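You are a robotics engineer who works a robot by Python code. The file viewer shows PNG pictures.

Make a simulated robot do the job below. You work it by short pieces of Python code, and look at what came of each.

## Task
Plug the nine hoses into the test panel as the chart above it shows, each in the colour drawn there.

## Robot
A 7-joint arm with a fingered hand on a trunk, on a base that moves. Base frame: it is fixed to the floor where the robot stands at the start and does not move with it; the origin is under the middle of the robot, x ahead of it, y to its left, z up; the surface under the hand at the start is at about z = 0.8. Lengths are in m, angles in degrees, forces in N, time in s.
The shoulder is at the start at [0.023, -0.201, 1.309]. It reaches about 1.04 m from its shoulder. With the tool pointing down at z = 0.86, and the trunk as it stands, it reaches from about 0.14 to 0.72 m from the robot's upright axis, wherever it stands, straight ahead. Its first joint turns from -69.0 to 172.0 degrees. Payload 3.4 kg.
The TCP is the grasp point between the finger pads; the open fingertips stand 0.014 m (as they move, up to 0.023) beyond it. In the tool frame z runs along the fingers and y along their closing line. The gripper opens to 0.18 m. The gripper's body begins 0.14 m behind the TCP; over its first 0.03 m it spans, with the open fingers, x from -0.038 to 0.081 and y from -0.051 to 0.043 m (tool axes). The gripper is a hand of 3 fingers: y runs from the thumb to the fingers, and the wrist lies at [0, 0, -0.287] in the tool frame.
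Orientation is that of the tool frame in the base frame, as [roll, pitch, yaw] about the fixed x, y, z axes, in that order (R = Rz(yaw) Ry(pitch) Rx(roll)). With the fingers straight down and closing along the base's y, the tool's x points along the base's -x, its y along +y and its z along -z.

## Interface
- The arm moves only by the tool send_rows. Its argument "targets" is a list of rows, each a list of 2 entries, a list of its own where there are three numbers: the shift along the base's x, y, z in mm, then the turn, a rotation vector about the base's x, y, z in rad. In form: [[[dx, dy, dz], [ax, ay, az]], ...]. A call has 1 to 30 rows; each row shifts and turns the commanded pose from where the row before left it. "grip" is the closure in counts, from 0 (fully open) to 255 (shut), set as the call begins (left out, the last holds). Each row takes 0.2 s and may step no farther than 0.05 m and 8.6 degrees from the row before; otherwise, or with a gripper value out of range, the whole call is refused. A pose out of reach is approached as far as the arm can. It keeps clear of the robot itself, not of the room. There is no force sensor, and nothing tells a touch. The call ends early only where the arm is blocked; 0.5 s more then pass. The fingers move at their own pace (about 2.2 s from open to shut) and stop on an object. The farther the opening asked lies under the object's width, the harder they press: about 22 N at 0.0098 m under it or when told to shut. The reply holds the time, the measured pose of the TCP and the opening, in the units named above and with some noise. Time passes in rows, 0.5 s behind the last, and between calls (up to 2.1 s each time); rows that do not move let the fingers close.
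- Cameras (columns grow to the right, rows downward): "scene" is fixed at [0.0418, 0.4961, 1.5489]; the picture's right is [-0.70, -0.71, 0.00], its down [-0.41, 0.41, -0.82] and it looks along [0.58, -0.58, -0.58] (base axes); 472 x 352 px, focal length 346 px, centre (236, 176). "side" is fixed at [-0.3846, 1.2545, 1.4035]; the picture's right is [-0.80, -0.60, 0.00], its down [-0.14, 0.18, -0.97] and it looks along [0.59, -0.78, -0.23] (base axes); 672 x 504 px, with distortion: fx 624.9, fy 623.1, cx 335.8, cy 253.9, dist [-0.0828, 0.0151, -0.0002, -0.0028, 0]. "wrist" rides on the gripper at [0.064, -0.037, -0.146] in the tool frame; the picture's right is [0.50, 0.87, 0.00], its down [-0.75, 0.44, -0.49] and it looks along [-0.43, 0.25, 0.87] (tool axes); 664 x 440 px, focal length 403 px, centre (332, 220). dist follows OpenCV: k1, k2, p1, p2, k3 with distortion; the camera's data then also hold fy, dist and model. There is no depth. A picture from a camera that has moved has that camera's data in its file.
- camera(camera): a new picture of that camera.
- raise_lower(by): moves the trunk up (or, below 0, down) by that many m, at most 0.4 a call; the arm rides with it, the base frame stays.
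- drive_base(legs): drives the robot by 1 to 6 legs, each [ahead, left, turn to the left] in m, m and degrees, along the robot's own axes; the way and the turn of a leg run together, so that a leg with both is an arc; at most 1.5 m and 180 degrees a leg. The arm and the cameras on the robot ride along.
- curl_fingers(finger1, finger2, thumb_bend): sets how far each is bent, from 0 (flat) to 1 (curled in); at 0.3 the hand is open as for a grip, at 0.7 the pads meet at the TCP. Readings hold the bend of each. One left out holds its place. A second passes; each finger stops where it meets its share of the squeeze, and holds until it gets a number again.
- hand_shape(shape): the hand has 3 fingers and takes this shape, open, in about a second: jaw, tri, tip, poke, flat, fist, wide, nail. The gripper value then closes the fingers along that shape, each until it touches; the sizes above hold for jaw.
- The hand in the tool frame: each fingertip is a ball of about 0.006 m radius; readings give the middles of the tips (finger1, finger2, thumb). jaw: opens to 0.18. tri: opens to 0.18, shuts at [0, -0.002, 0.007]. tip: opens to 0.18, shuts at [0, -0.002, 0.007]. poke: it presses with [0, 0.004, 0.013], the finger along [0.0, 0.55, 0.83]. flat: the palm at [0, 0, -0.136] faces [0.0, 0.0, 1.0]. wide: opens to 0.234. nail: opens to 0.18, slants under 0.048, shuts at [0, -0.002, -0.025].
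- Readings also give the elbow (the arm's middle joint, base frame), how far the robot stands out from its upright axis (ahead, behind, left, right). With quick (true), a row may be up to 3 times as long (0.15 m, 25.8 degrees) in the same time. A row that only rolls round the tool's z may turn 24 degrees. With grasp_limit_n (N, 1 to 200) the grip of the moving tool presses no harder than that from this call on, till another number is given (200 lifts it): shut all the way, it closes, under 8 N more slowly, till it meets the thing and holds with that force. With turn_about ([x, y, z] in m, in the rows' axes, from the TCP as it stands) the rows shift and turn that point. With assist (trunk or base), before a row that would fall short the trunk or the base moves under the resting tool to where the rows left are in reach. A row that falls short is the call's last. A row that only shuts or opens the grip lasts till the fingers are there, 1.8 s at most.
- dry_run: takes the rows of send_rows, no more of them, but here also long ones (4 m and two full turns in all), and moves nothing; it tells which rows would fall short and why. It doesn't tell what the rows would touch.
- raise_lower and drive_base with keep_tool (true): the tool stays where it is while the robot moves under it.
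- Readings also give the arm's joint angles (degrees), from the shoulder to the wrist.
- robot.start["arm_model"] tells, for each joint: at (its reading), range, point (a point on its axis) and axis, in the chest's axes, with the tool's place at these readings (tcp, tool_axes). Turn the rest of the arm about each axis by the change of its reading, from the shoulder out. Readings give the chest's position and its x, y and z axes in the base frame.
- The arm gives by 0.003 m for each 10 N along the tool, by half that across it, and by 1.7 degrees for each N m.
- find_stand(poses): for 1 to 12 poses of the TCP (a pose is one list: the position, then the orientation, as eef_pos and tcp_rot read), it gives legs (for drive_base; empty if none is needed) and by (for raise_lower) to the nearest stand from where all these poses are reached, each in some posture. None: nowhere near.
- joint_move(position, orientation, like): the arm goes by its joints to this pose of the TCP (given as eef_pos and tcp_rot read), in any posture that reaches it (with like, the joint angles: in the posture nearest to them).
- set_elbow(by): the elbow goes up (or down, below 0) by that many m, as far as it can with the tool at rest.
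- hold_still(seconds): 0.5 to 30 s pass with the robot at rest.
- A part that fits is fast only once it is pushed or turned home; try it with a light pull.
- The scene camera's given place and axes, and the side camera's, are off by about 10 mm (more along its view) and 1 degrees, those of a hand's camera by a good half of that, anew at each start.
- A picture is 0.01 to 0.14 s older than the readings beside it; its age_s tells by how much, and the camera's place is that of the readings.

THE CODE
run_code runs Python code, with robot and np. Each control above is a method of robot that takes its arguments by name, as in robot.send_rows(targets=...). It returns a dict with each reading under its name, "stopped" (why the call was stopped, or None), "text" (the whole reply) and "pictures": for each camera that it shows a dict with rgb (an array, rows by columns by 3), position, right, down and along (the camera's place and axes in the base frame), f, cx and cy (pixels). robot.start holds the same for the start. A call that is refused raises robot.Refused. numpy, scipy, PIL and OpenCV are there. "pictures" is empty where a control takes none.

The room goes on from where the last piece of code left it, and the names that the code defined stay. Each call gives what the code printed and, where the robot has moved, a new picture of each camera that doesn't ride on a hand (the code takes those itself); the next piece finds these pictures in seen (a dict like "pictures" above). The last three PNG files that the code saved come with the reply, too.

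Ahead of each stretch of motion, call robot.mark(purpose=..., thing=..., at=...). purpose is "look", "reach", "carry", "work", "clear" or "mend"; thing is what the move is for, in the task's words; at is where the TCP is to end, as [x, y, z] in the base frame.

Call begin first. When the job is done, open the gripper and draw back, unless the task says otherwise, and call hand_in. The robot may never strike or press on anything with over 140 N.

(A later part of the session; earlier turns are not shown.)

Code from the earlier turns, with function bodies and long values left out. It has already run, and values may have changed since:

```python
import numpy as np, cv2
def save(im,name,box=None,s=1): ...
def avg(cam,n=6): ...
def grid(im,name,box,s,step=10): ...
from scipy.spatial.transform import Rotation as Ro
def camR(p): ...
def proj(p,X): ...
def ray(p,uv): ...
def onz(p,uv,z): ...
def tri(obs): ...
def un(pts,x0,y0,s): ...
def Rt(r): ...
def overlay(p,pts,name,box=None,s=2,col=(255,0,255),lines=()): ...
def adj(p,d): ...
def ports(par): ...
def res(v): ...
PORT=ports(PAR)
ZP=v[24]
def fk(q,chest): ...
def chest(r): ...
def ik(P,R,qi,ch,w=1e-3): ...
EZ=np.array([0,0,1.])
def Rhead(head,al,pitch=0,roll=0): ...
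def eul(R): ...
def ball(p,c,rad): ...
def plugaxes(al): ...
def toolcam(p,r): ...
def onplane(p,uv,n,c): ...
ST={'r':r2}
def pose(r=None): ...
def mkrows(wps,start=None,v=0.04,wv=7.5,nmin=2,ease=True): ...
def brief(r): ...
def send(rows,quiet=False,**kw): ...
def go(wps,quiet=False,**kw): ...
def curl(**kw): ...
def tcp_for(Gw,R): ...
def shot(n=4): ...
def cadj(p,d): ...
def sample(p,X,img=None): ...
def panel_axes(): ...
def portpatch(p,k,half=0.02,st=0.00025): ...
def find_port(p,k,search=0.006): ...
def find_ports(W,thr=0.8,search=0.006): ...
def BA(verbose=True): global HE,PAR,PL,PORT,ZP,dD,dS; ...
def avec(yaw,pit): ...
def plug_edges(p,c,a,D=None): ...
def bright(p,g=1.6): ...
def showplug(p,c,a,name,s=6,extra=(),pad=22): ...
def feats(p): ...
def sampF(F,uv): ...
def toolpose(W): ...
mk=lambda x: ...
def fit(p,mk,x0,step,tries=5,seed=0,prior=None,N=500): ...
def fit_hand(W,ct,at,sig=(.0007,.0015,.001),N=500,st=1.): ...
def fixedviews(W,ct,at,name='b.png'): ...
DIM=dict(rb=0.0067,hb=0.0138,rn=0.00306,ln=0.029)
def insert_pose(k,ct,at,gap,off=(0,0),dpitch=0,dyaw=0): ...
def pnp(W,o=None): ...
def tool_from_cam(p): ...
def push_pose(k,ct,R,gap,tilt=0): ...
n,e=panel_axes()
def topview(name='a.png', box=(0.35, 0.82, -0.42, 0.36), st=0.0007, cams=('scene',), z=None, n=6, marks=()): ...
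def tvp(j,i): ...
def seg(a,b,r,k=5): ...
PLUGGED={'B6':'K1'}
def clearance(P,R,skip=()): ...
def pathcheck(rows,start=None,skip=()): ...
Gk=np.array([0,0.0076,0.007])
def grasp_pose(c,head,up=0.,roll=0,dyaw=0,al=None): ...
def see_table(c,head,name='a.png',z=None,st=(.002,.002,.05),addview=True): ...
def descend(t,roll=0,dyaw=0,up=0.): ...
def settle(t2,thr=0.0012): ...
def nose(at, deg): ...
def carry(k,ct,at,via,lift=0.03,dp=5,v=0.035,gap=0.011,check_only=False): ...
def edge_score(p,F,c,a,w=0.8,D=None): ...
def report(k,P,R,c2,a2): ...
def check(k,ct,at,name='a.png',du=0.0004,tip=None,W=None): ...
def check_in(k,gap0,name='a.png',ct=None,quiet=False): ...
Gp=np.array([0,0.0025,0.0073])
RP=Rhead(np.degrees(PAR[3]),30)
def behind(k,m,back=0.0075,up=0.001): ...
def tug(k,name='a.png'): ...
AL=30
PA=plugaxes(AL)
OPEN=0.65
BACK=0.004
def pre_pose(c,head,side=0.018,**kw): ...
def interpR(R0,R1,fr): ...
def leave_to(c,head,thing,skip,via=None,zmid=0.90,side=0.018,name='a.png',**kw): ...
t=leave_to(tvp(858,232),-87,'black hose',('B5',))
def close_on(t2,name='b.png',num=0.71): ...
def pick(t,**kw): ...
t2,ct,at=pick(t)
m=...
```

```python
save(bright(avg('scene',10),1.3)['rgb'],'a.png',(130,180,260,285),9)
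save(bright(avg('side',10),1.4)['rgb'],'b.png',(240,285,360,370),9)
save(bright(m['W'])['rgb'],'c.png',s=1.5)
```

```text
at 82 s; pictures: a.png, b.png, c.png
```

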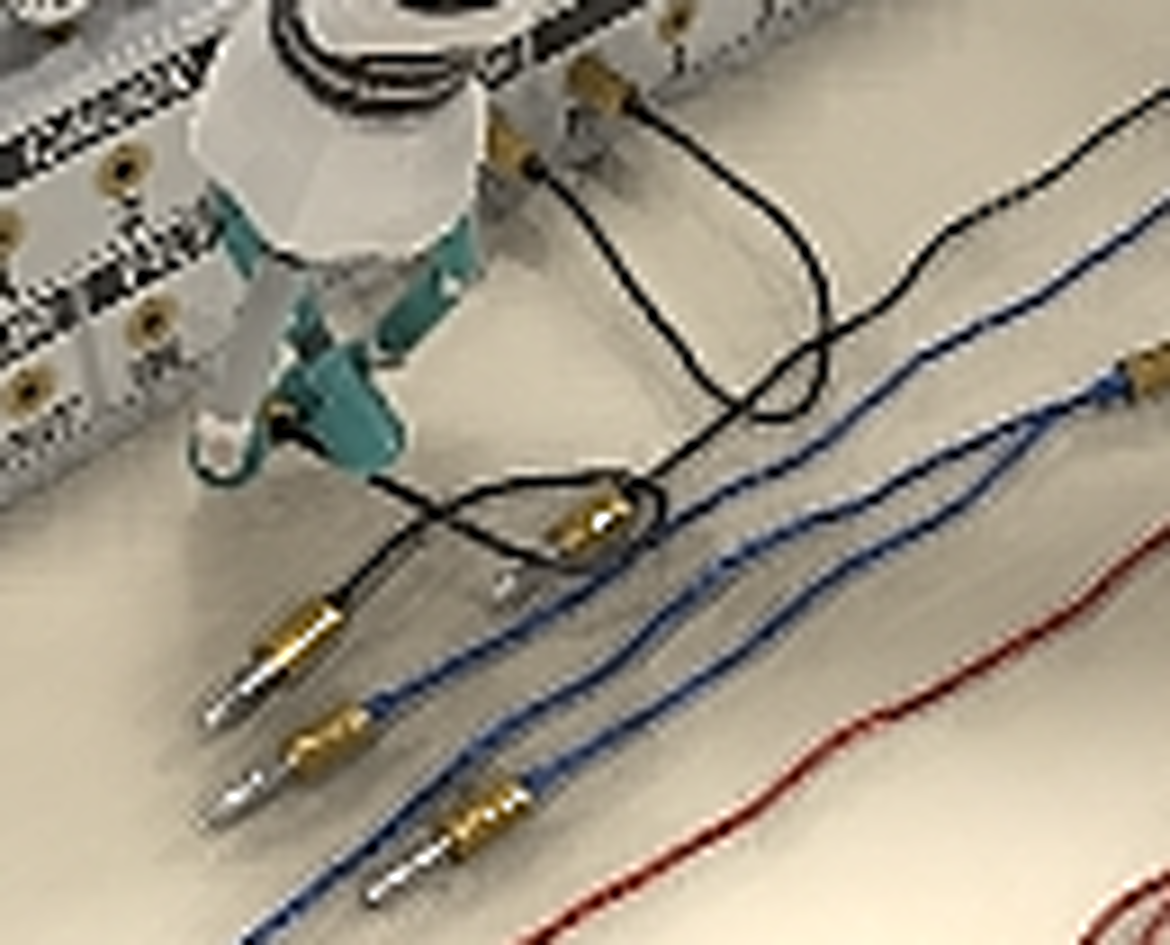

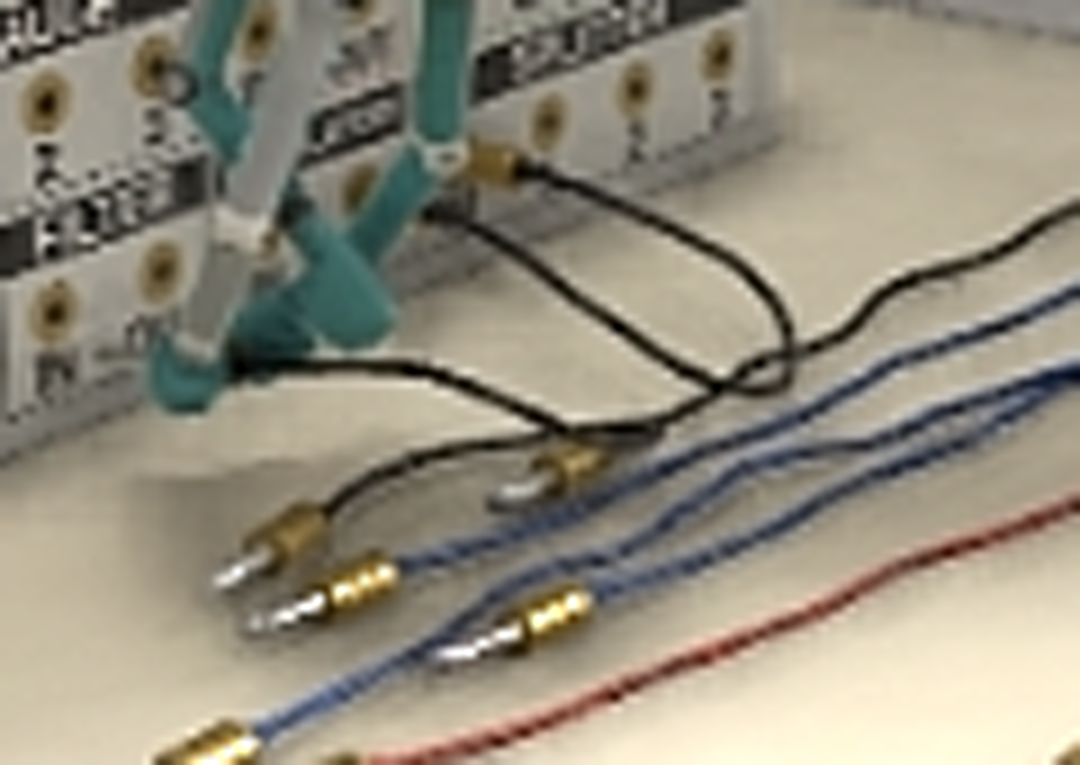

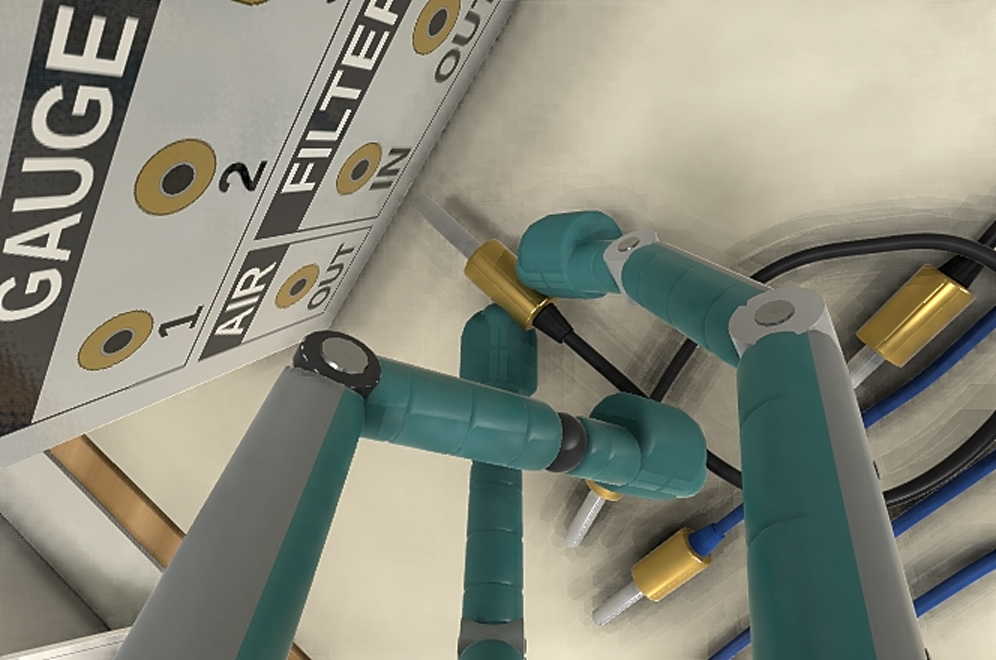

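```python
def balls(): return np.array(ST['r']['fingertips'][:2]).mean(0)
def aim(k,at,name='a.png',off=(0.0045,0,-0.0027),W=None,tip=None):
    return check(k,balls()+PA@np.array(off),at,name,du=0.0003,W=W,tip=tip)
m=aim('B2',m['at'],W=m['W'])
def start_in(k,m,depth=0.0115):
    robot.mark(purpose='work',thing=ST['thing'],at=(PORT[k]+[-0.028,0,0.008]).round(3).tolist())
    ct,at=m['ct'],m['at']
    w1=insert_pose(k,ct,at,0.005); w2=insert_pose(k,ct,at,-depth)
    rows=mkrows([w1],start=(m['P'],m['R']),v=0.006,wv=3,ease=False)+mkrows([w2],start=w1,v=0.0045,ease=False)
    if pathcheck(rows)<0.001: print('NOT MOVED'); return None
    r=send(rows,quiet=True); m2=check_in(k,DIM['ln']-0.0095,'b.png'); print('hand err',((m2['P']-w2[0])*1e3).round(1),r['stopped'])
    return m2
m2=start_in('B2',m)
```

```text
ports 4 shift f,l,u mm [-1.05 -0.17  0.07] yaw,pitch in hand [-2.5 -3.1] score 21.3
 tip n,e,z [-16.9  -1.3  -9.4] centre e,z -1.5 -3.2 yaw 0.3 pitch -8.2
box [221  94] x4.5
clearance mm {'panel': 32, 'tanks': 95, 'gauges': 55, 'plugs': 93}
gap 19.6 yaw -0.7 pitch 0.5 sc 17 np 5 | balls from centre n,e,z [-4.   0.3  2. ] | tips [[12.1, 8.9, 8.8], [-9.0, 9.5, 8.8]]
hand err [-0.2  0.9  0.2] None
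at 84 s; pictures: scene, side, a.png, b.png
```

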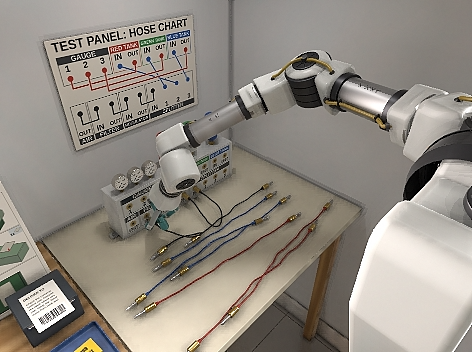

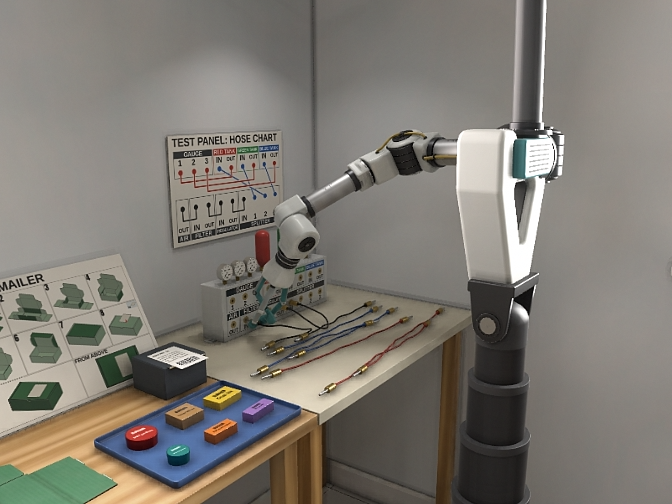

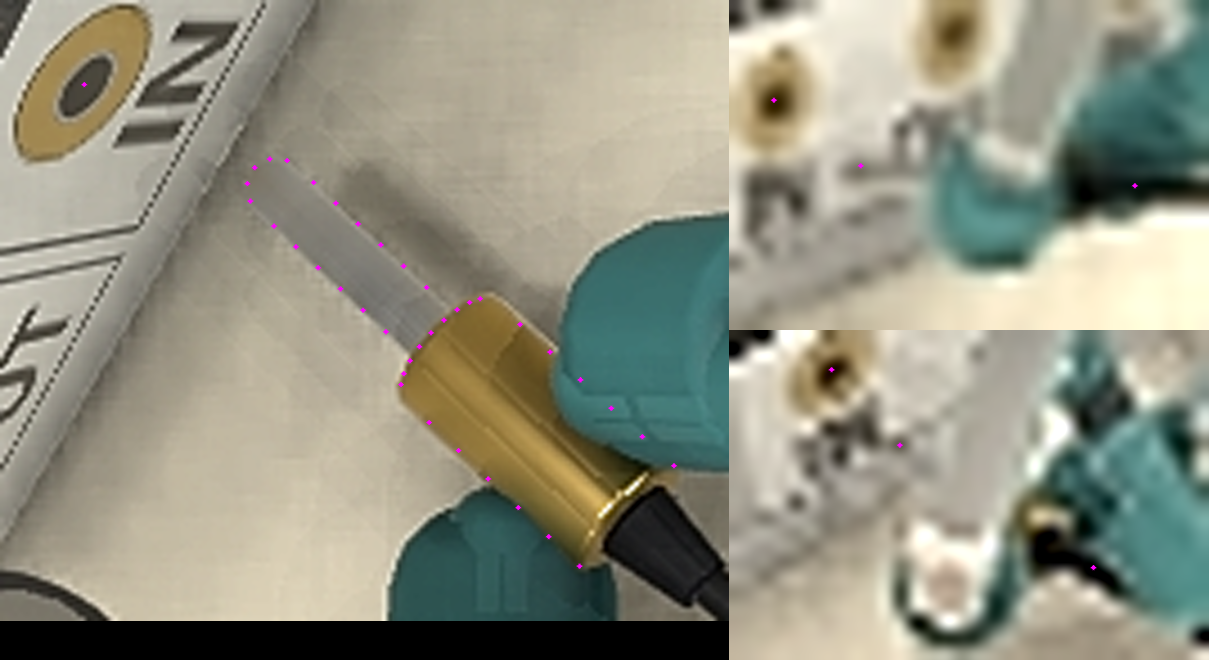

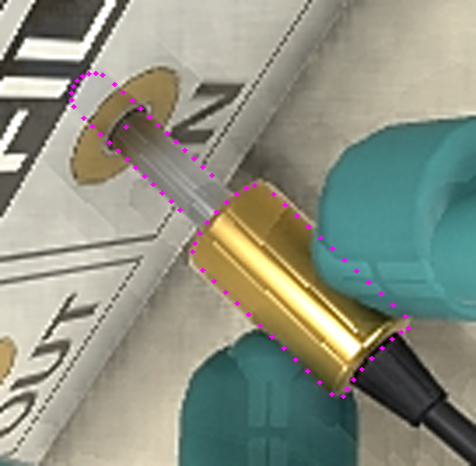

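```python
def press_home(k,m,steps=(13,8,6,5,4,4,4),verbose=True):
    m=behind(k,m,up=0.0005)
    P0=m['P']; tot=0; zoff=0
    for i,s_ in enumerate(steps):
        if i>0 and m['gap']<0.003: s_=min(s_,4)
        dz=float(np.clip(0.-m['balls'][2]*1e3,-2,2))*(0.8 if i else 0.5)+(0.5 if i==0 else 0); zoff+=dz
        de=float(np.clip(-m['balls']@e*1e3,-1,1))*0.5
        nr=int(np.ceil(s_/3.5)); r=send([[((n*s_+EZ*dz+e*de)/nr).round(2).tolist(),[0,0,0]]]*nr,quiet=True); tot+=s_
        m=check_in(k,max(0,m['gap']-s_*0.0006),'a.png'); lag=tot-(m['P']-P0)@n*1e3; print('   cmd',tot,'z %.1f lag %.1f'%(zoff,lag),'hand',((m['P']-P0)*1e3).round(1),r['stopped'] or '')
        if m['gap']<0.0005: break
        if lag>8 or abs(m['balls'][2])>0.005 or m['balls']@n>-0.011 or r['stopped']: print('CHECK'); return m,False
    else: return m,False
    m=tug(k,'a.png'); ok=m['gap']<0.0008
    if ok: PLUGGED[k]=1
    print('HOME' if ok else 'NOT HOME'); return m,ok
m,ok=press_home('B2',m2)
topview('b.png',box=(0.52,0.82,-0.33,0.33),st=0.0006,cams=('scene',))
```

```text
curl [[0.0126, 0.0102, 0.0113], [-0.0123, 0.0101, 0.01], [0.0004, 0.0527, -0.0378]] [0.65, 0.65, 1.0] [0.7577, 0.1257, 0.8566]
behind err [ 1.  -0.7  0.4]
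curl [[0.0125, 0.0046, 0.0099], [-0.0092, 0.0026, 0.008], [0.0004, 0.0527, -0.0378]] [0.66, 0.68, 1.0] [0.7361, 0.1222, 0.8494]
gap 41.1 yaw 5.3 pitch -0.7 sc 10 np 5 | balls from centre n,e,z [-0.2  3.  -3.2] | tips [[12.5, 4.6, 9.9], [-9.2, 2.6, 8.0]]
gap 30.7 yaw 4.5 pitch 0.2 sc 10 np 4 | balls from centre n,e,z [ 0.3  3.3 -1.6] | tips [[12.6, 6.9, 10.5], [-10.0, 3.4, 7.6]]
   cmd 13 z 1.5 lag 0.9 hand [12.1  0.8  1.6] 
CHECK
at 89 s; pictures: scene, side, a.png, b.png
```

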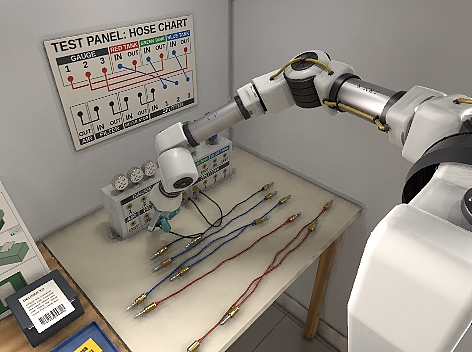

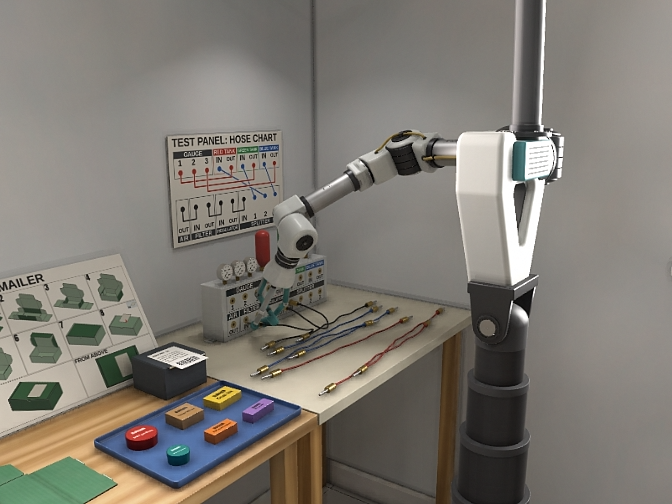

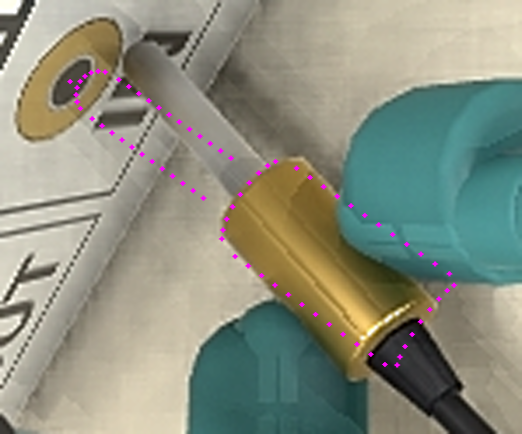

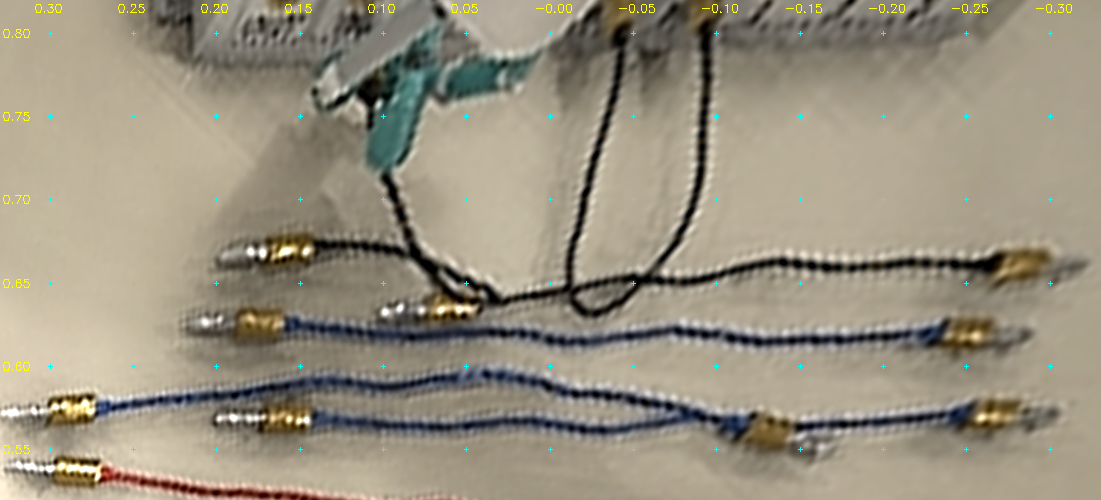

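```python
print(ST['r']['text'])
m=aim('B2',PA@avec(np.radians(-12),0),off=(0.002,0,-0.002))
```

```text
time_s: 88.9
eef_pos: [0.7484, 0.1238, 0.8506]
tcp_rot: [-150.2, 0.1, -87.9]
gripper_width: 0.0529
shape: fingers
bend: [0.66, 0.68, 1.0]
fingertips: [[0.0126, 0.0069, 0.0105], [-0.01, 0.0034, 0.0076], [0.0004, 0.0527, -0.0378]]
joint angles: [91.2, 19.3, -118.8, 75.6, -114.0, 47.7, 70.9]
elbow: [0.4409, -0.1378, 1.292]
joints allow a turn about the tool's z of: [110.0, -250.0]
trunk travel left (down, up): [-0.415, 0.128]
robot x, y, heading: [0.0488, 0.1662, 0.1]
stands out: [0.707, 0.279, 0.266, 0.391]
chest position: [0.0576, 0.1608, 1.3056]
chest axes: [[0.9999, 0.0, -0.0147], [0.0, 1.0, 0.0028], [0.0147, -0.0028, 0.9999]]
ports 4 shift f,l,u mm [-0.15 -0.26 -0.19] yaw,pitch in hand [-8.4 -2.8] score 20.5
 tip n,e,z [ 0.1 -7.3 -6.2] centre e,z -1.2 -4.0 yaw -8.2 pitch -3.0
box [249 104] x4.5
at 89 s; pictures: a.png
```

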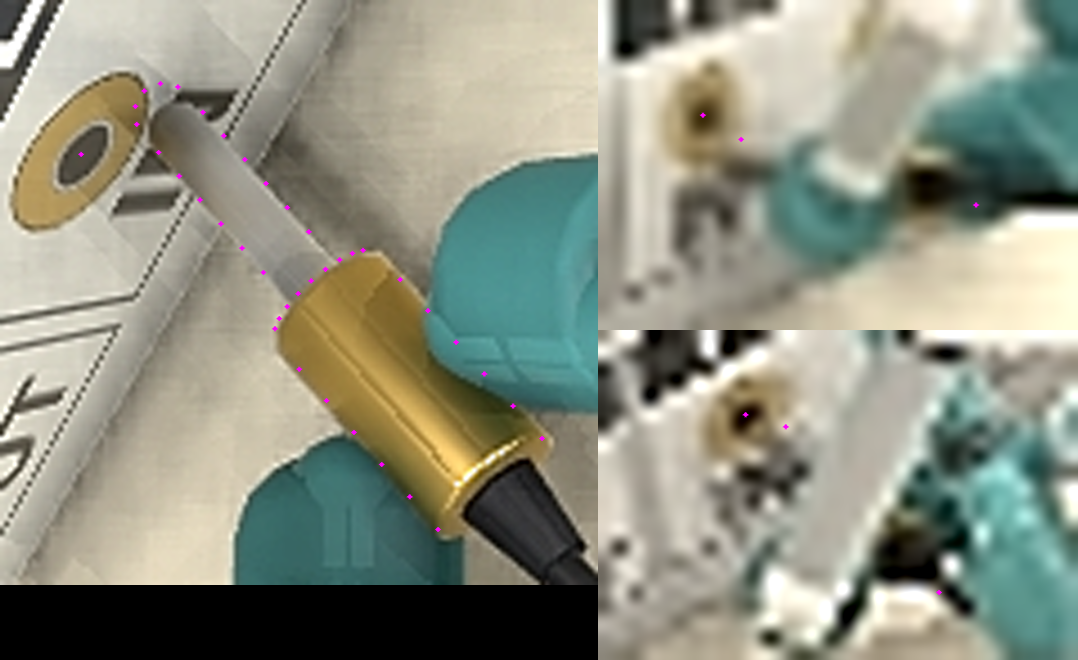

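```python
m=aim('B2',m['at'],off=(0.002,0,-0.002),W=m['W'],tip=np.array([249+178/4.5,104+128/4.5]))
robot.mark(purpose='mend',thing='black hose',at=[0.735,0.124,0.853])
w0=(m['P']-n*0.006,m['R']); w1=insert_pose('B2',m['ct'],m['at'],0.013)
r=send(mkrows([w0],start=(m['P'],m['R']),v=0.006,ease=False,nmin=1)+mkrows([w1],start=w0,v=0.006,wv=3,ease=False))
m=aim('B2',m['at'],off=(0.002,0,-0.002))
```

```text
ports 4 shift f,l,u mm [-0.69 -0.28  0.05] yaw,pitch in hand [-6.3 -7.1] score 22.8
 tip n,e,z [-0.5 -5.7 -9.1] centre e,z -1.2 -3.7 yaw -6.0 pitch -7.3
box [249 108] x4.5
t 90.3 pos [0.7339, 0.1233, 0.8521] rot [-142.8, 0.1, -82.1] stopped None 
  tips [[0.0132, 0.0059, 0.0096], [-0.01, 0.0034, 0.0076], [0.0004, 0.0527, -0.0378]] [0.66, 0.68, 1.0] 
  q [91.8, 22.8, -120.1, 86.3, -130.4, 45.8, 81.7] elbow [0.4395, -0.1576, 1.2953]
ports 5 shift f,l,u mm [-0.25 -0.5   0.11] yaw,pitch in hand [-4.1 -7.6] score 25.2
 tip n,e,z [-11.9   0.5  -0.9] centre e,z -1.0 -0.6 yaw 2.0 pitch -0.4
box [248  93] x4.5
at 90 s; pictures: scene, side, a.png
```

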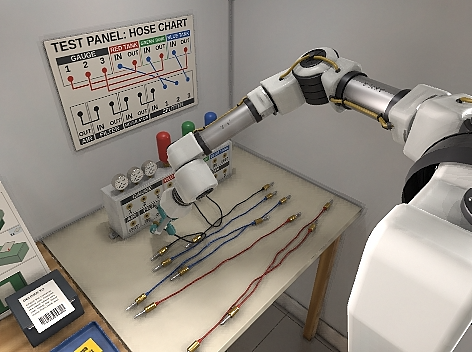

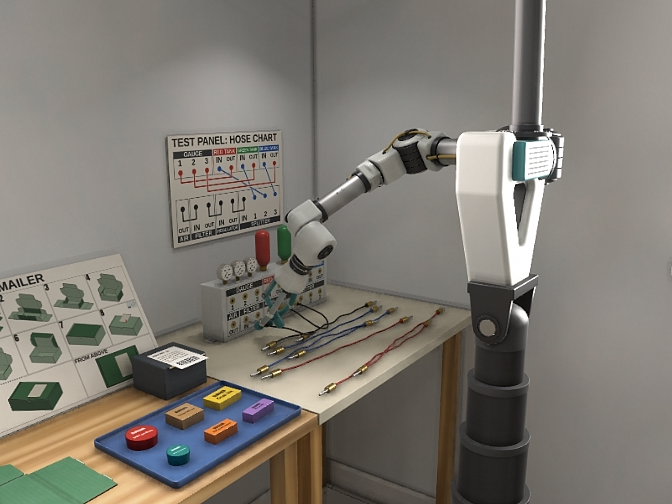

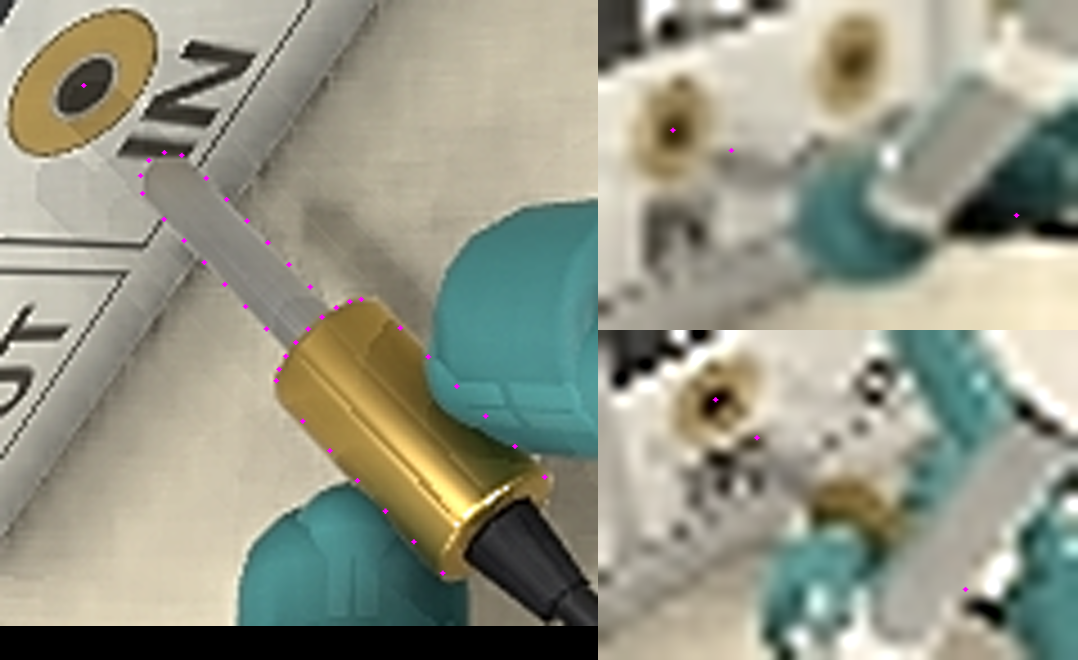

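```python
def sepn(): tp=np.array(ST['r']['fingertips'][:2]); return abs(tp[0,0]-tp[1,0])
def release(num=0.63,need=0.032):
    curl(finger1=num,finger2=num)
    if sepn()<need: curl(finger1=num-0.025,finger2=num-0.025)
    return sepn()>=need
def behind(k,m,back=0.0075,up=0.001):
    if not release(): print('NOT OPEN'); return None
    m=check_in(k,m['gap'],'b.png')
    if m['gap']>0.0235: print('PLUG CAME OUT?'); return None
    tgt=(PORT[k]-n*(m['gap']+2*DIM['hb']+back)+EZ*up-RP@Gp,RP)
    r=send(mkrows([tgt],start=(m['P'],m['R']),v=0.012,wv=4),quiet=True); print('behind err',((pose()[0]-tgt[0])*1e3).round(1))
    r=curl(finger1=0.71,finger2=0.71)
    m=check_in(k,m['gap'],'b.png')
    return m if (m['gap']<0.0235 and sepn()<0.017) else None
def press_home(k,m,steps=(13,8,6,5,4,4,4),pre=True):
    if pre: m=behind(k,m,up=0.0005)
    if m is None: print('CHECK behind'); return None,False
    P0=m['P']; tot=0; zoff=0
    for i,s_ in enumerate(steps):
        if i>0 and m['gap']<0.003: s_=min(s_,4)
        dz=float(np.clip(0.-m['balls'][2]*1e3,-2,2))*(0.8 if i else 0.5)+(0.5 if i==0 else 0); zoff+=dz
        de=float(np.clip(-m['balls']@e*1e3,-1,1))*0.5
        nr=int(np.ceil(s_/3.5)); r=send([[((n*s_+EZ*dz+e*de)/nr).round(2).tolist(),[0,0,0]]]*nr,quiet=True); tot+=s_
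        m=check_in(k,max(0,m['gap']-s_*0.0006),'a.png'); lag=tot-(m['P']-P0)@n*1e3; print('   cmd',tot,'z %.1f lag %.1f'%(zoff,lag),'hand',((m['P']-P0)*1e3).round(1),r['stopped'] or '')
        if m['gap']<0.0005: break
        if lag>8 or abs(m['balls'][2])>0.005 or m['balls']@n>-0.011 or r['stopped']: print('CHECK'); return m,False
    else: return m,False
    m=tug(k,'a.png'); ok=m['gap']<0.0008
    if ok: PLUGGED[k]=1
    print('HOME' if ok else 'NOT HOME'); return m,ok
m2=start_in('B2',m,0.012)
if m2 and m2['gap']<0.0215: m,ok=press_home('B2',m2)
```

```text
clearance mm {'panel': 29, 'tanks': 101, 'gauges': 61, 'plugs': 92}
gap 19.5 yaw -0.9 pitch -0.5 sc 19 np 5 | balls from centre n,e,z [-1.9 -0.4  3.5] | tips [[13.2, 5.9, 9.6], [-10.0, 3.4, 7.6]]
hand err [-2.4 -0.   2.1] None
curl [[0.0194, 0.0111, 0.0081], [-0.02, 0.0108, 0.0064], [0.0004, 0.0527, -0.0378]] [0.63, 0.63, 1.0] [0.7549, 0.1256, 0.8553]
gap 37.4 yaw 7.0 pitch 0.7 sc 7 np 5 | balls from centre n,e,z [10.9  8.4  1.5] | tips [[19.4, 11.1, 8.1], [-20.0, 10.8, 6.4]]
PLUG CAME OUT?
CHECK behind
at 93 s; pictures: scene, side, b.png
```

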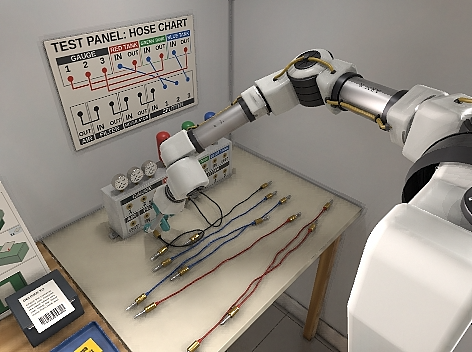

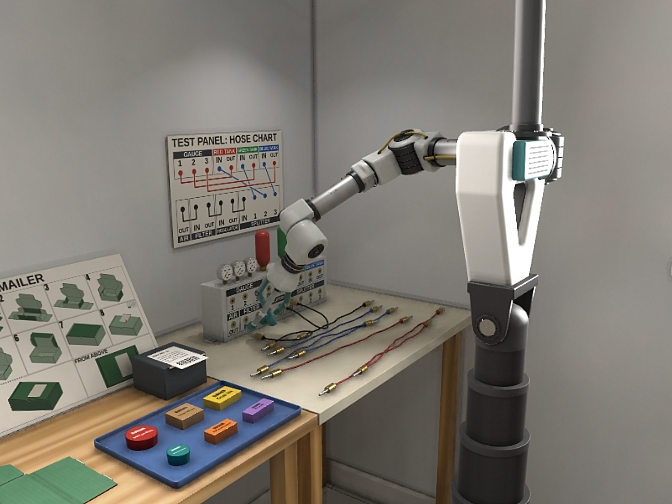

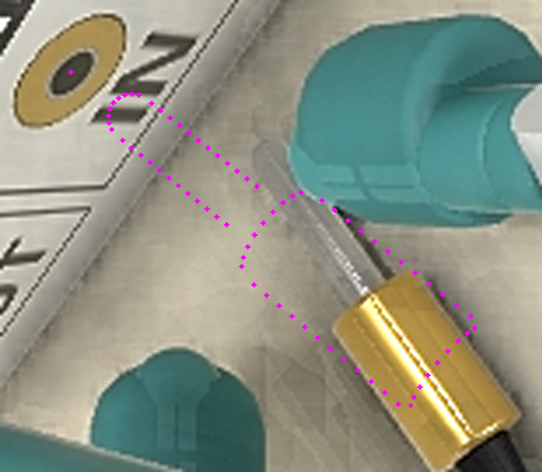

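```python
W=shot(6); Wp,o=pnp(W); save(bright(W)['rgb'],'b.png',s=1.5)
def brass_blobs(Wp,z=None,amin=60):
    F=feats(Wp); M=((F[...,1]>0.2)&(F[...,2]<0.0)&(F[...,2]>-0.16)).astype(np.uint8); M=cv2.morphologyEx(M,cv2.MORPH_CLOSE,np.ones((5,5)))
    k,lab,stt,cen=cv2.connectedComponentsWithStats(M)
    return [(cen[i].round(0).tolist(),int(stt[i,4]),onz(Wp,cen[i]+.5,z or ZP).round(4).tolist()) for i in range(1,k) if stt[i,4]>amin]
for b in brass_blobs(Wp): print(b)
topview('c.png',box=(0.58,0.80,-0.05,0.25),st=0.0004,cams=('scene',))
```

```text
([238.0, 16.0], 922, [0.8948, 0.1141, 0.8076])
([356.0, 50.0], 201, [0.8143, 0.0818, 0.8076])
([177.0, 135.0], 1023, [0.8941, 0.2058, 0.8076])
([290.0, 146.0], 86, [0.814, 0.1452, 0.8076])
([399.0, 229.0], 1363, [0.7348, 0.1302, 0.8076])
([132.0, 231.0], 297, [0.8902, 0.3036, 0.8076])
([656.0, 289.0], 434, [0.65, 0.0699, 0.8076])
([123.0, 326.0], 546, [0.8486, 0.3832, 0.8076])
([451.0, 363.0], 1505, [0.6706, 0.1571, 0.8076])
([497.0, 435.0], 153, [0.6336, 0.1635, 0.8076])
at 93 s; pictures: b.png, c.png
```

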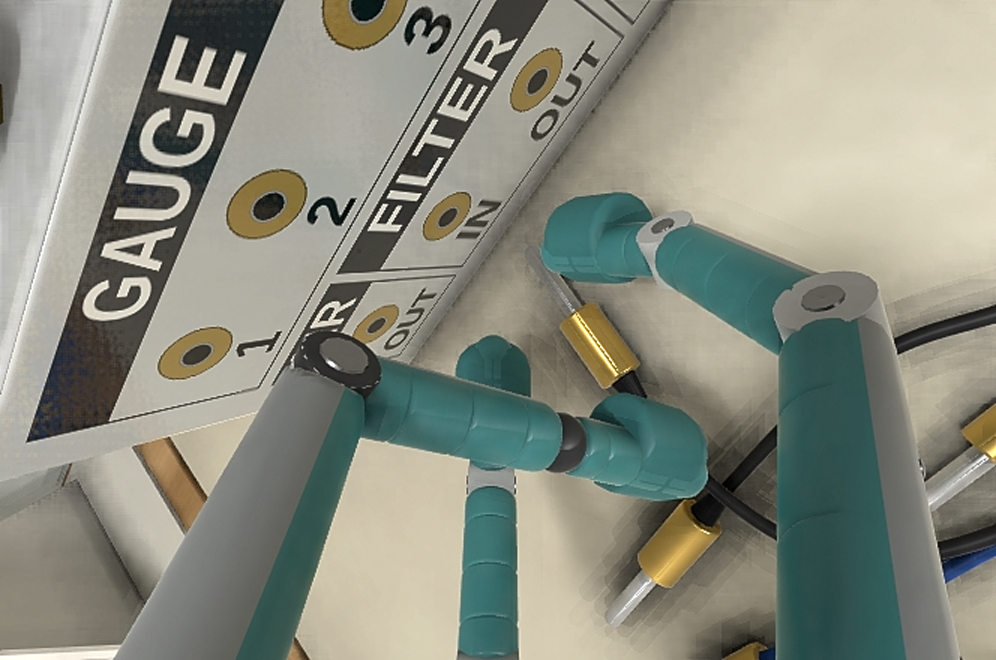

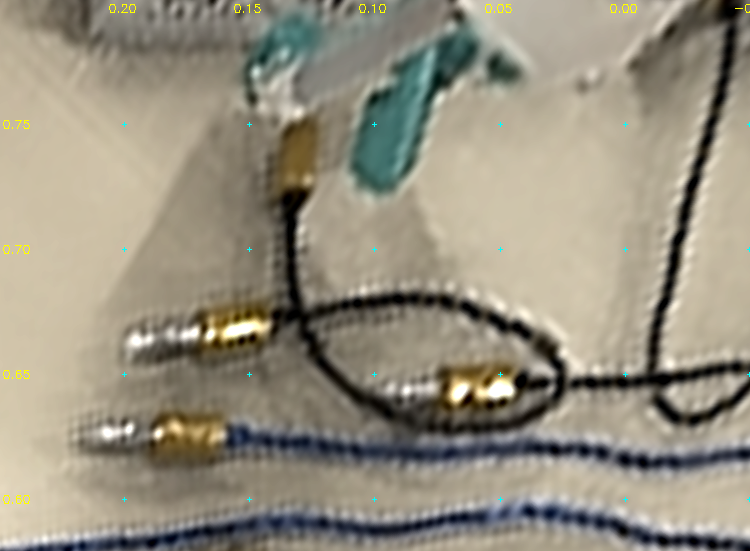

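```python
robot.mark(purpose='mend',thing='black hose',at=[0.735,0.130,0.818])
OPEN=0.645
curl(finger1=OPEN,finger2=OPEN)
t=see_table([0.7348,0.1302],-8,'a.png',st=(.002,.002,.08))
print(clearance(*grasp_pose(t['c'],t['head'])))
if t['score']>20:
    t2,ct,at=pick(t)
    if ST['held']:
        P0,R0=pose(); Pi,Ri=insert_pose('B2',balls()+PA@[0.0045,0,-0.0025],at,0.012)
        r=go([(P0+[-0.003,0,0.02],R0),(Pi,Ri)],v=0.015)
        m=aim('B2',at,'c.png')
```

```text
curl [[0.0166, 0.0092, 0.0074], [-0.018, 0.0094, 0.0068], [0.0004, 0.0527, -0.0378]] [0.64, 0.64, 1.0] [0.7548, 0.1256, 0.8554]
plug [0.7342 0.1303 0.8076] head -6.8 score 24.6 ports 5 tool [0.7555 0.1257 0.8543] read [0.7548 0.1256 0.8554]
{'panel': np.float64(0.05149752444971614), 'tanks': np.float64(0.1263712032468115), 'gauges': np.float64(0.09062815361824243), 'plugs': np.float64(0.11413952307945467)}
down: err [ 2.9  0.3 -0.3] [[0.0173, 0.009, 0.0067], [-0.0163, 0.0091, 0.0074]] None
plug [0.7341 0.1304 0.8076] head -6.9 score 27.4 ports 2 tool [0.7346 0.1315 0.8178] read [0.7362 0.1307 0.8176]
barrel centre from pinch f,l,u [ 2.6 -1.1 -0.4] yaw in hand -0.1
curl [[0.0084, 0.003, 0.0089], [-0.0141, 0.0054, 0.0095], [0.0004, 0.0527, -0.0378]] [0.68, 0.66, 1.0] [0.7353, 0.1299, 0.8189]
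shift f,l,u mm [-1.77  0.24  0.21] yaw,pitch [2.3 1.2] from [-0.1 -0.2] score 25.5
sep 22.6 centre from balls f,l,u [ 2.7  0.2 -2.3] world z 0.8047
t 98.5 pos [0.7309, 0.1182, 0.856] rot [-151.0, -0.2, -90.4] stopped None 
  tips [[0.0084, 0.003, 0.0089], [-0.0142, 0.0066, 0.0094], [0.0004, 0.0527, -0.0378]] [0.68, 0.65, 1.0] 
  q [91.2, 20.4, -117.5, 79.1, -115.8, 51.6, 75.1] elbow [0.4467, -0.143, 1.2969]
  err mm [-0.2 -2.3  2.4] deg [-0.2  -0.17 -0.01]
ports 5 shift f,l,u mm [-1.83  0.43  0.12] yaw,pitch in hand [4.1 1. ] score 25.9
 tip n,e,z [-15.2   1.5  -0. ] centre e,z 0.2 -0.1 yaw 1.7 pitch 0.1
box [222 109] x4.5
at 98 s; pictures: scene, side, a.png, b.png, c.png
```

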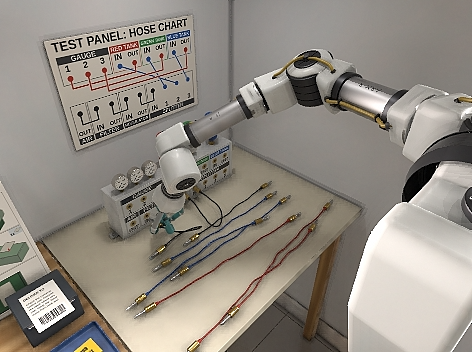

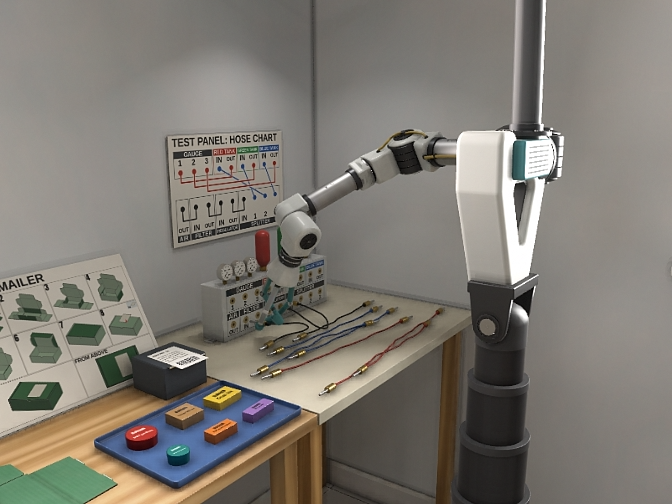

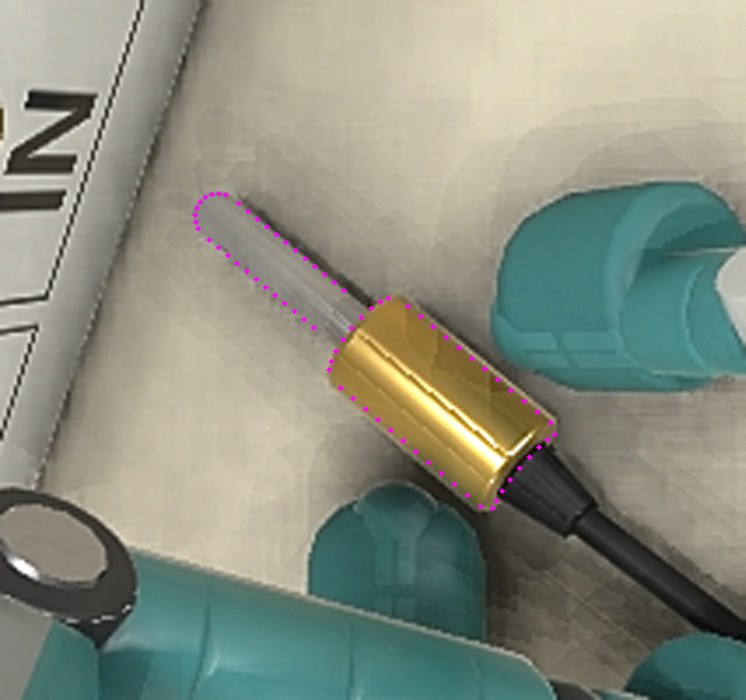

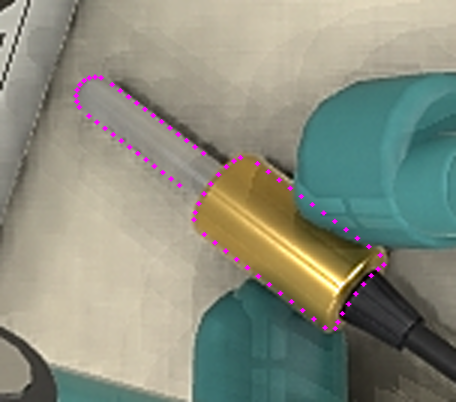

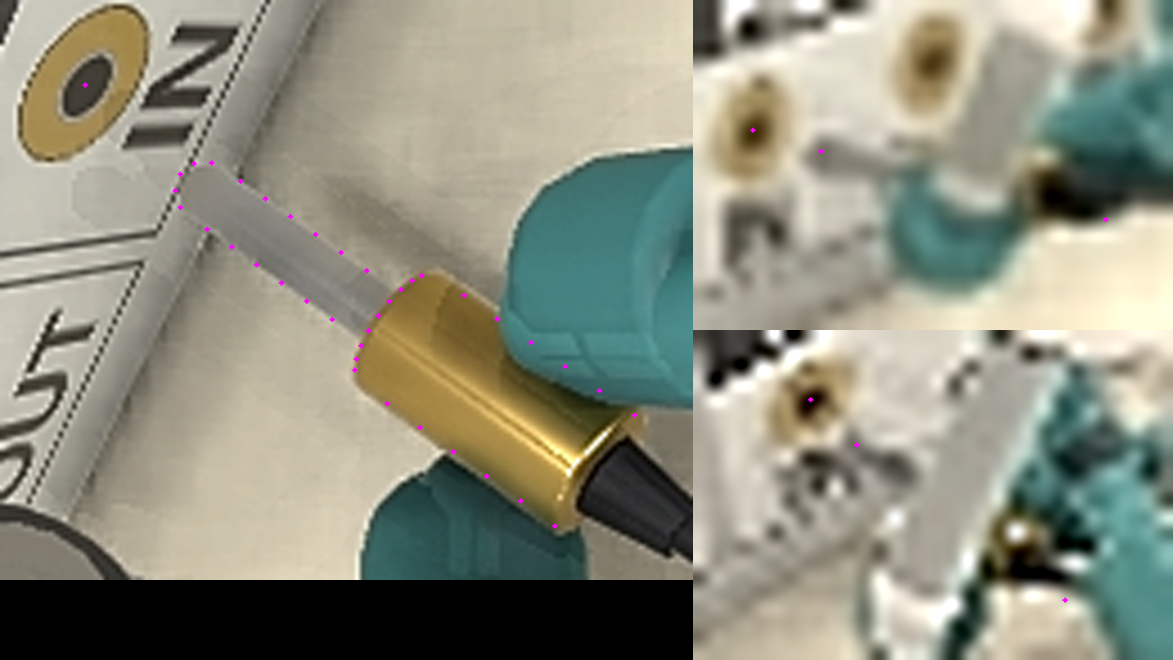

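```python
m=aim('B2',m['at'],'a.png',off=(0.003,0,-0.0005),W=m['W'])
def start_in(k,m,depth=0.018):
    robot.mark(purpose='work',thing=ST['thing'],at=(PORT[k]+[-0.028,0,0.008]).round(3).tolist())
    ct,at=m['ct'],m['at']
    w1=insert_pose(k,ct,at,0.005); w2=insert_pose(k,ct,at,-depth)
    rows=mkrows([w1],start=(m['P'],m['R']),v=0.006,wv=3,ease=False)+mkrows([w2],start=w1,v=0.004,ease=False)
    if pathcheck(rows)<0.001: print('NOT MOVED'); return None
    r=send(rows,quiet=True); m2=check_in(k,0.016,'b.png'); print('hand err',((m2['P']-w2[0])*1e3).round(1),r['stopped'])
    return m2
m2=start_in('B2',m)
```

```text
ports 5 shift f,l,u mm [-1.03 -0.58  0.33] yaw,pitch in hand [ 4.7 -0.6] score 25.8
 tip n,e,z [-15.9   1.    1.3] centre e,z -0.8 2.4 yaw 2.4 pitch -1.5
box [222 109] x4.5
clearance mm {'panel': 21, 'tanks': 90, 'gauges': 47, 'plugs': 92}
gap 20.1 yaw -1.2 pitch 0.3 sc 20 np 5 | balls from centre n,e,z [ 2.8  0.9 -2.2] | tips [[8.3, 5.4, 8.4], [-12.9, 8.1, 8.2]]
hand err [-2.2  1.  -2.3] None
at 101 s; pictures: scene, side, a.png, b.png
```

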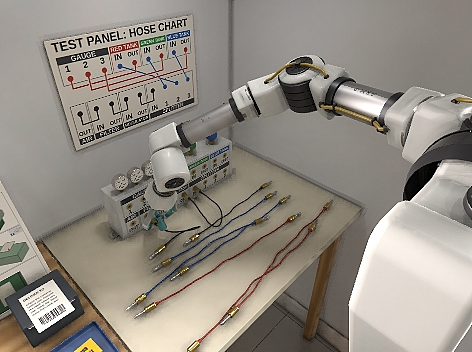

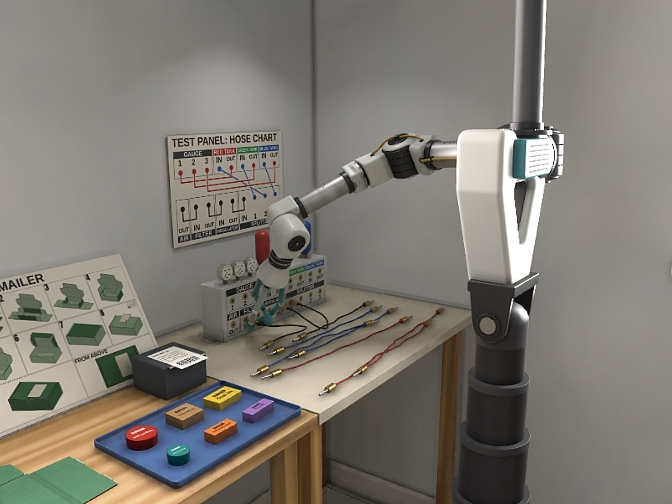

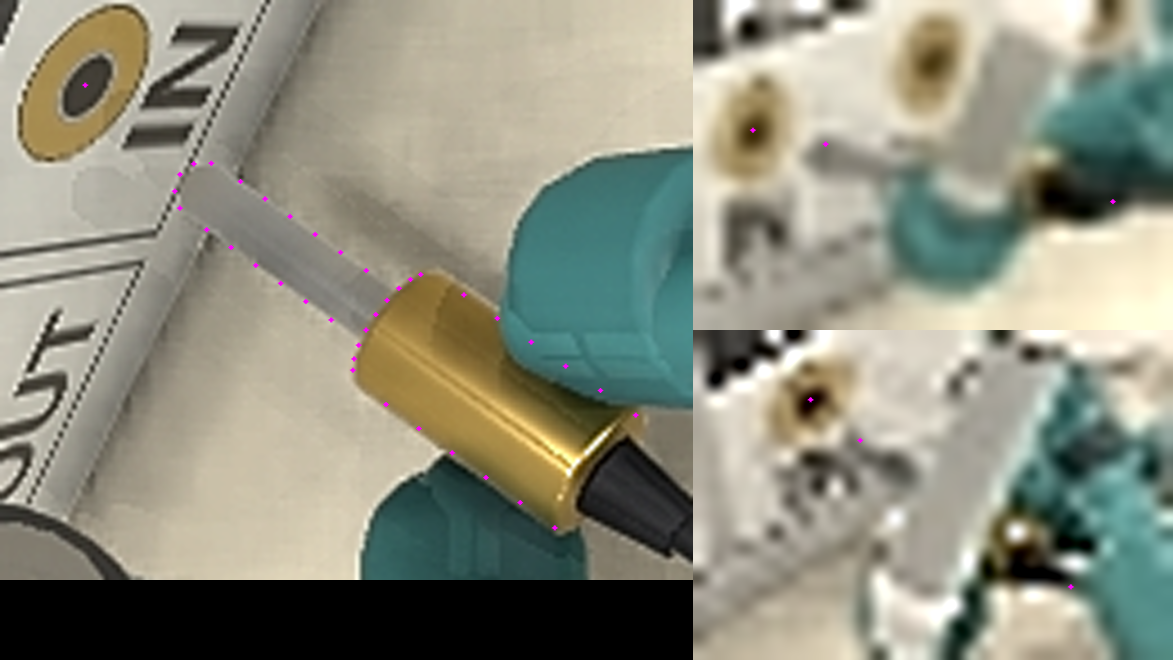

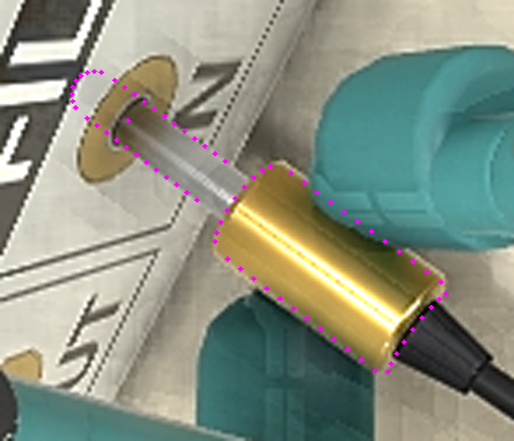

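```python
r=send([[[0,0,1.5],[0,0,0]]],quiet=True)
r=curl(finger1=0.76,finger2=0.76); m2=check_in('B2',0.019,'a.png'); P0=m2['P']
r=send([[(n*3).tolist(),[0,0,0]]]*2,quiet=True); m2=check_in('B2',0.016,'b.png'); print((m2['P']-P0)*1e3)
```

```text
curl [[0.0103, 0.0026, 0.0076], [-0.0119, 0.0046, 0.0085], [0.0004, 0.0527, -0.0378]] [0.68, 0.67, 1.0] [0.7626, 0.1223, 0.8507]
gap 17.6 yaw -2.1 pitch 0.6 sc 19 np 5 | balls from centre n,e,z [ 2.4 -1.3  0.6] | tips [[10.3, 2.6, 7.6], [-11.9, 4.6, 8.5]]
gap 12.5 yaw -1.3 pitch -0.1 sc 18 np 5 | balls from centre n,e,z [ 2.4 -0.7 -0.9] | tips [[10.3, 2.6, 7.6], [-12.4, 6.8, 9.3]]
[ 5.80091921 -0.34078098 -0.23211797]
at 103 s; pictures: scene, side, a.png, b.png
```

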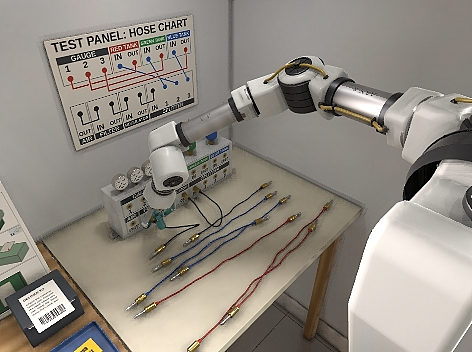

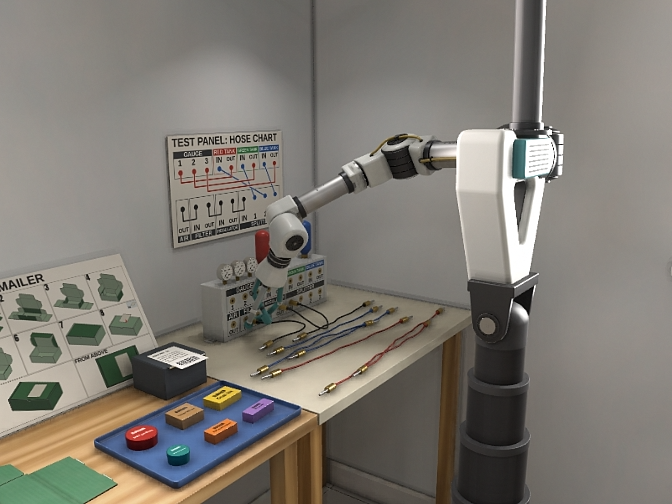

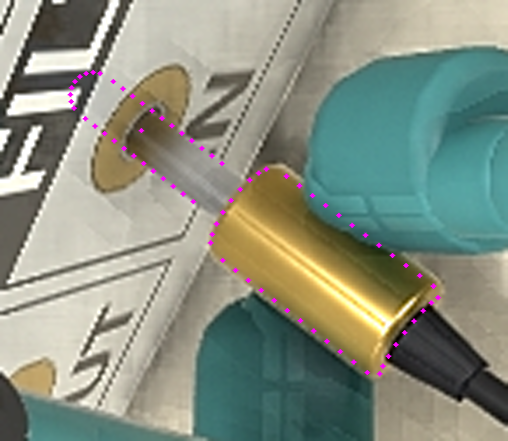

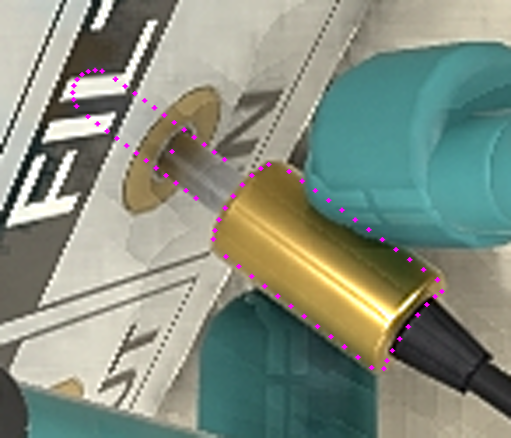

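```python
r=send([[(n*3+EZ*0.5).tolist(),[0,0,0]]]*3,quiet=True); m2=check_in('B2',0.008,'b.png'); print((m2['P']-P0)*1e3)
```

```text
gap 11.0 yaw -0.7 pitch -0.3 sc 17 np 4 | balls from centre n,e,z [ 5.4 -0.3 -0.4] | tips [[10.0, 4.4, 8.0], [-12.2, 8.5, 8.7]]
[11.89502705  0.14497001  1.1524424 ]
at 104 s; pictures: scene, side, b.png
```

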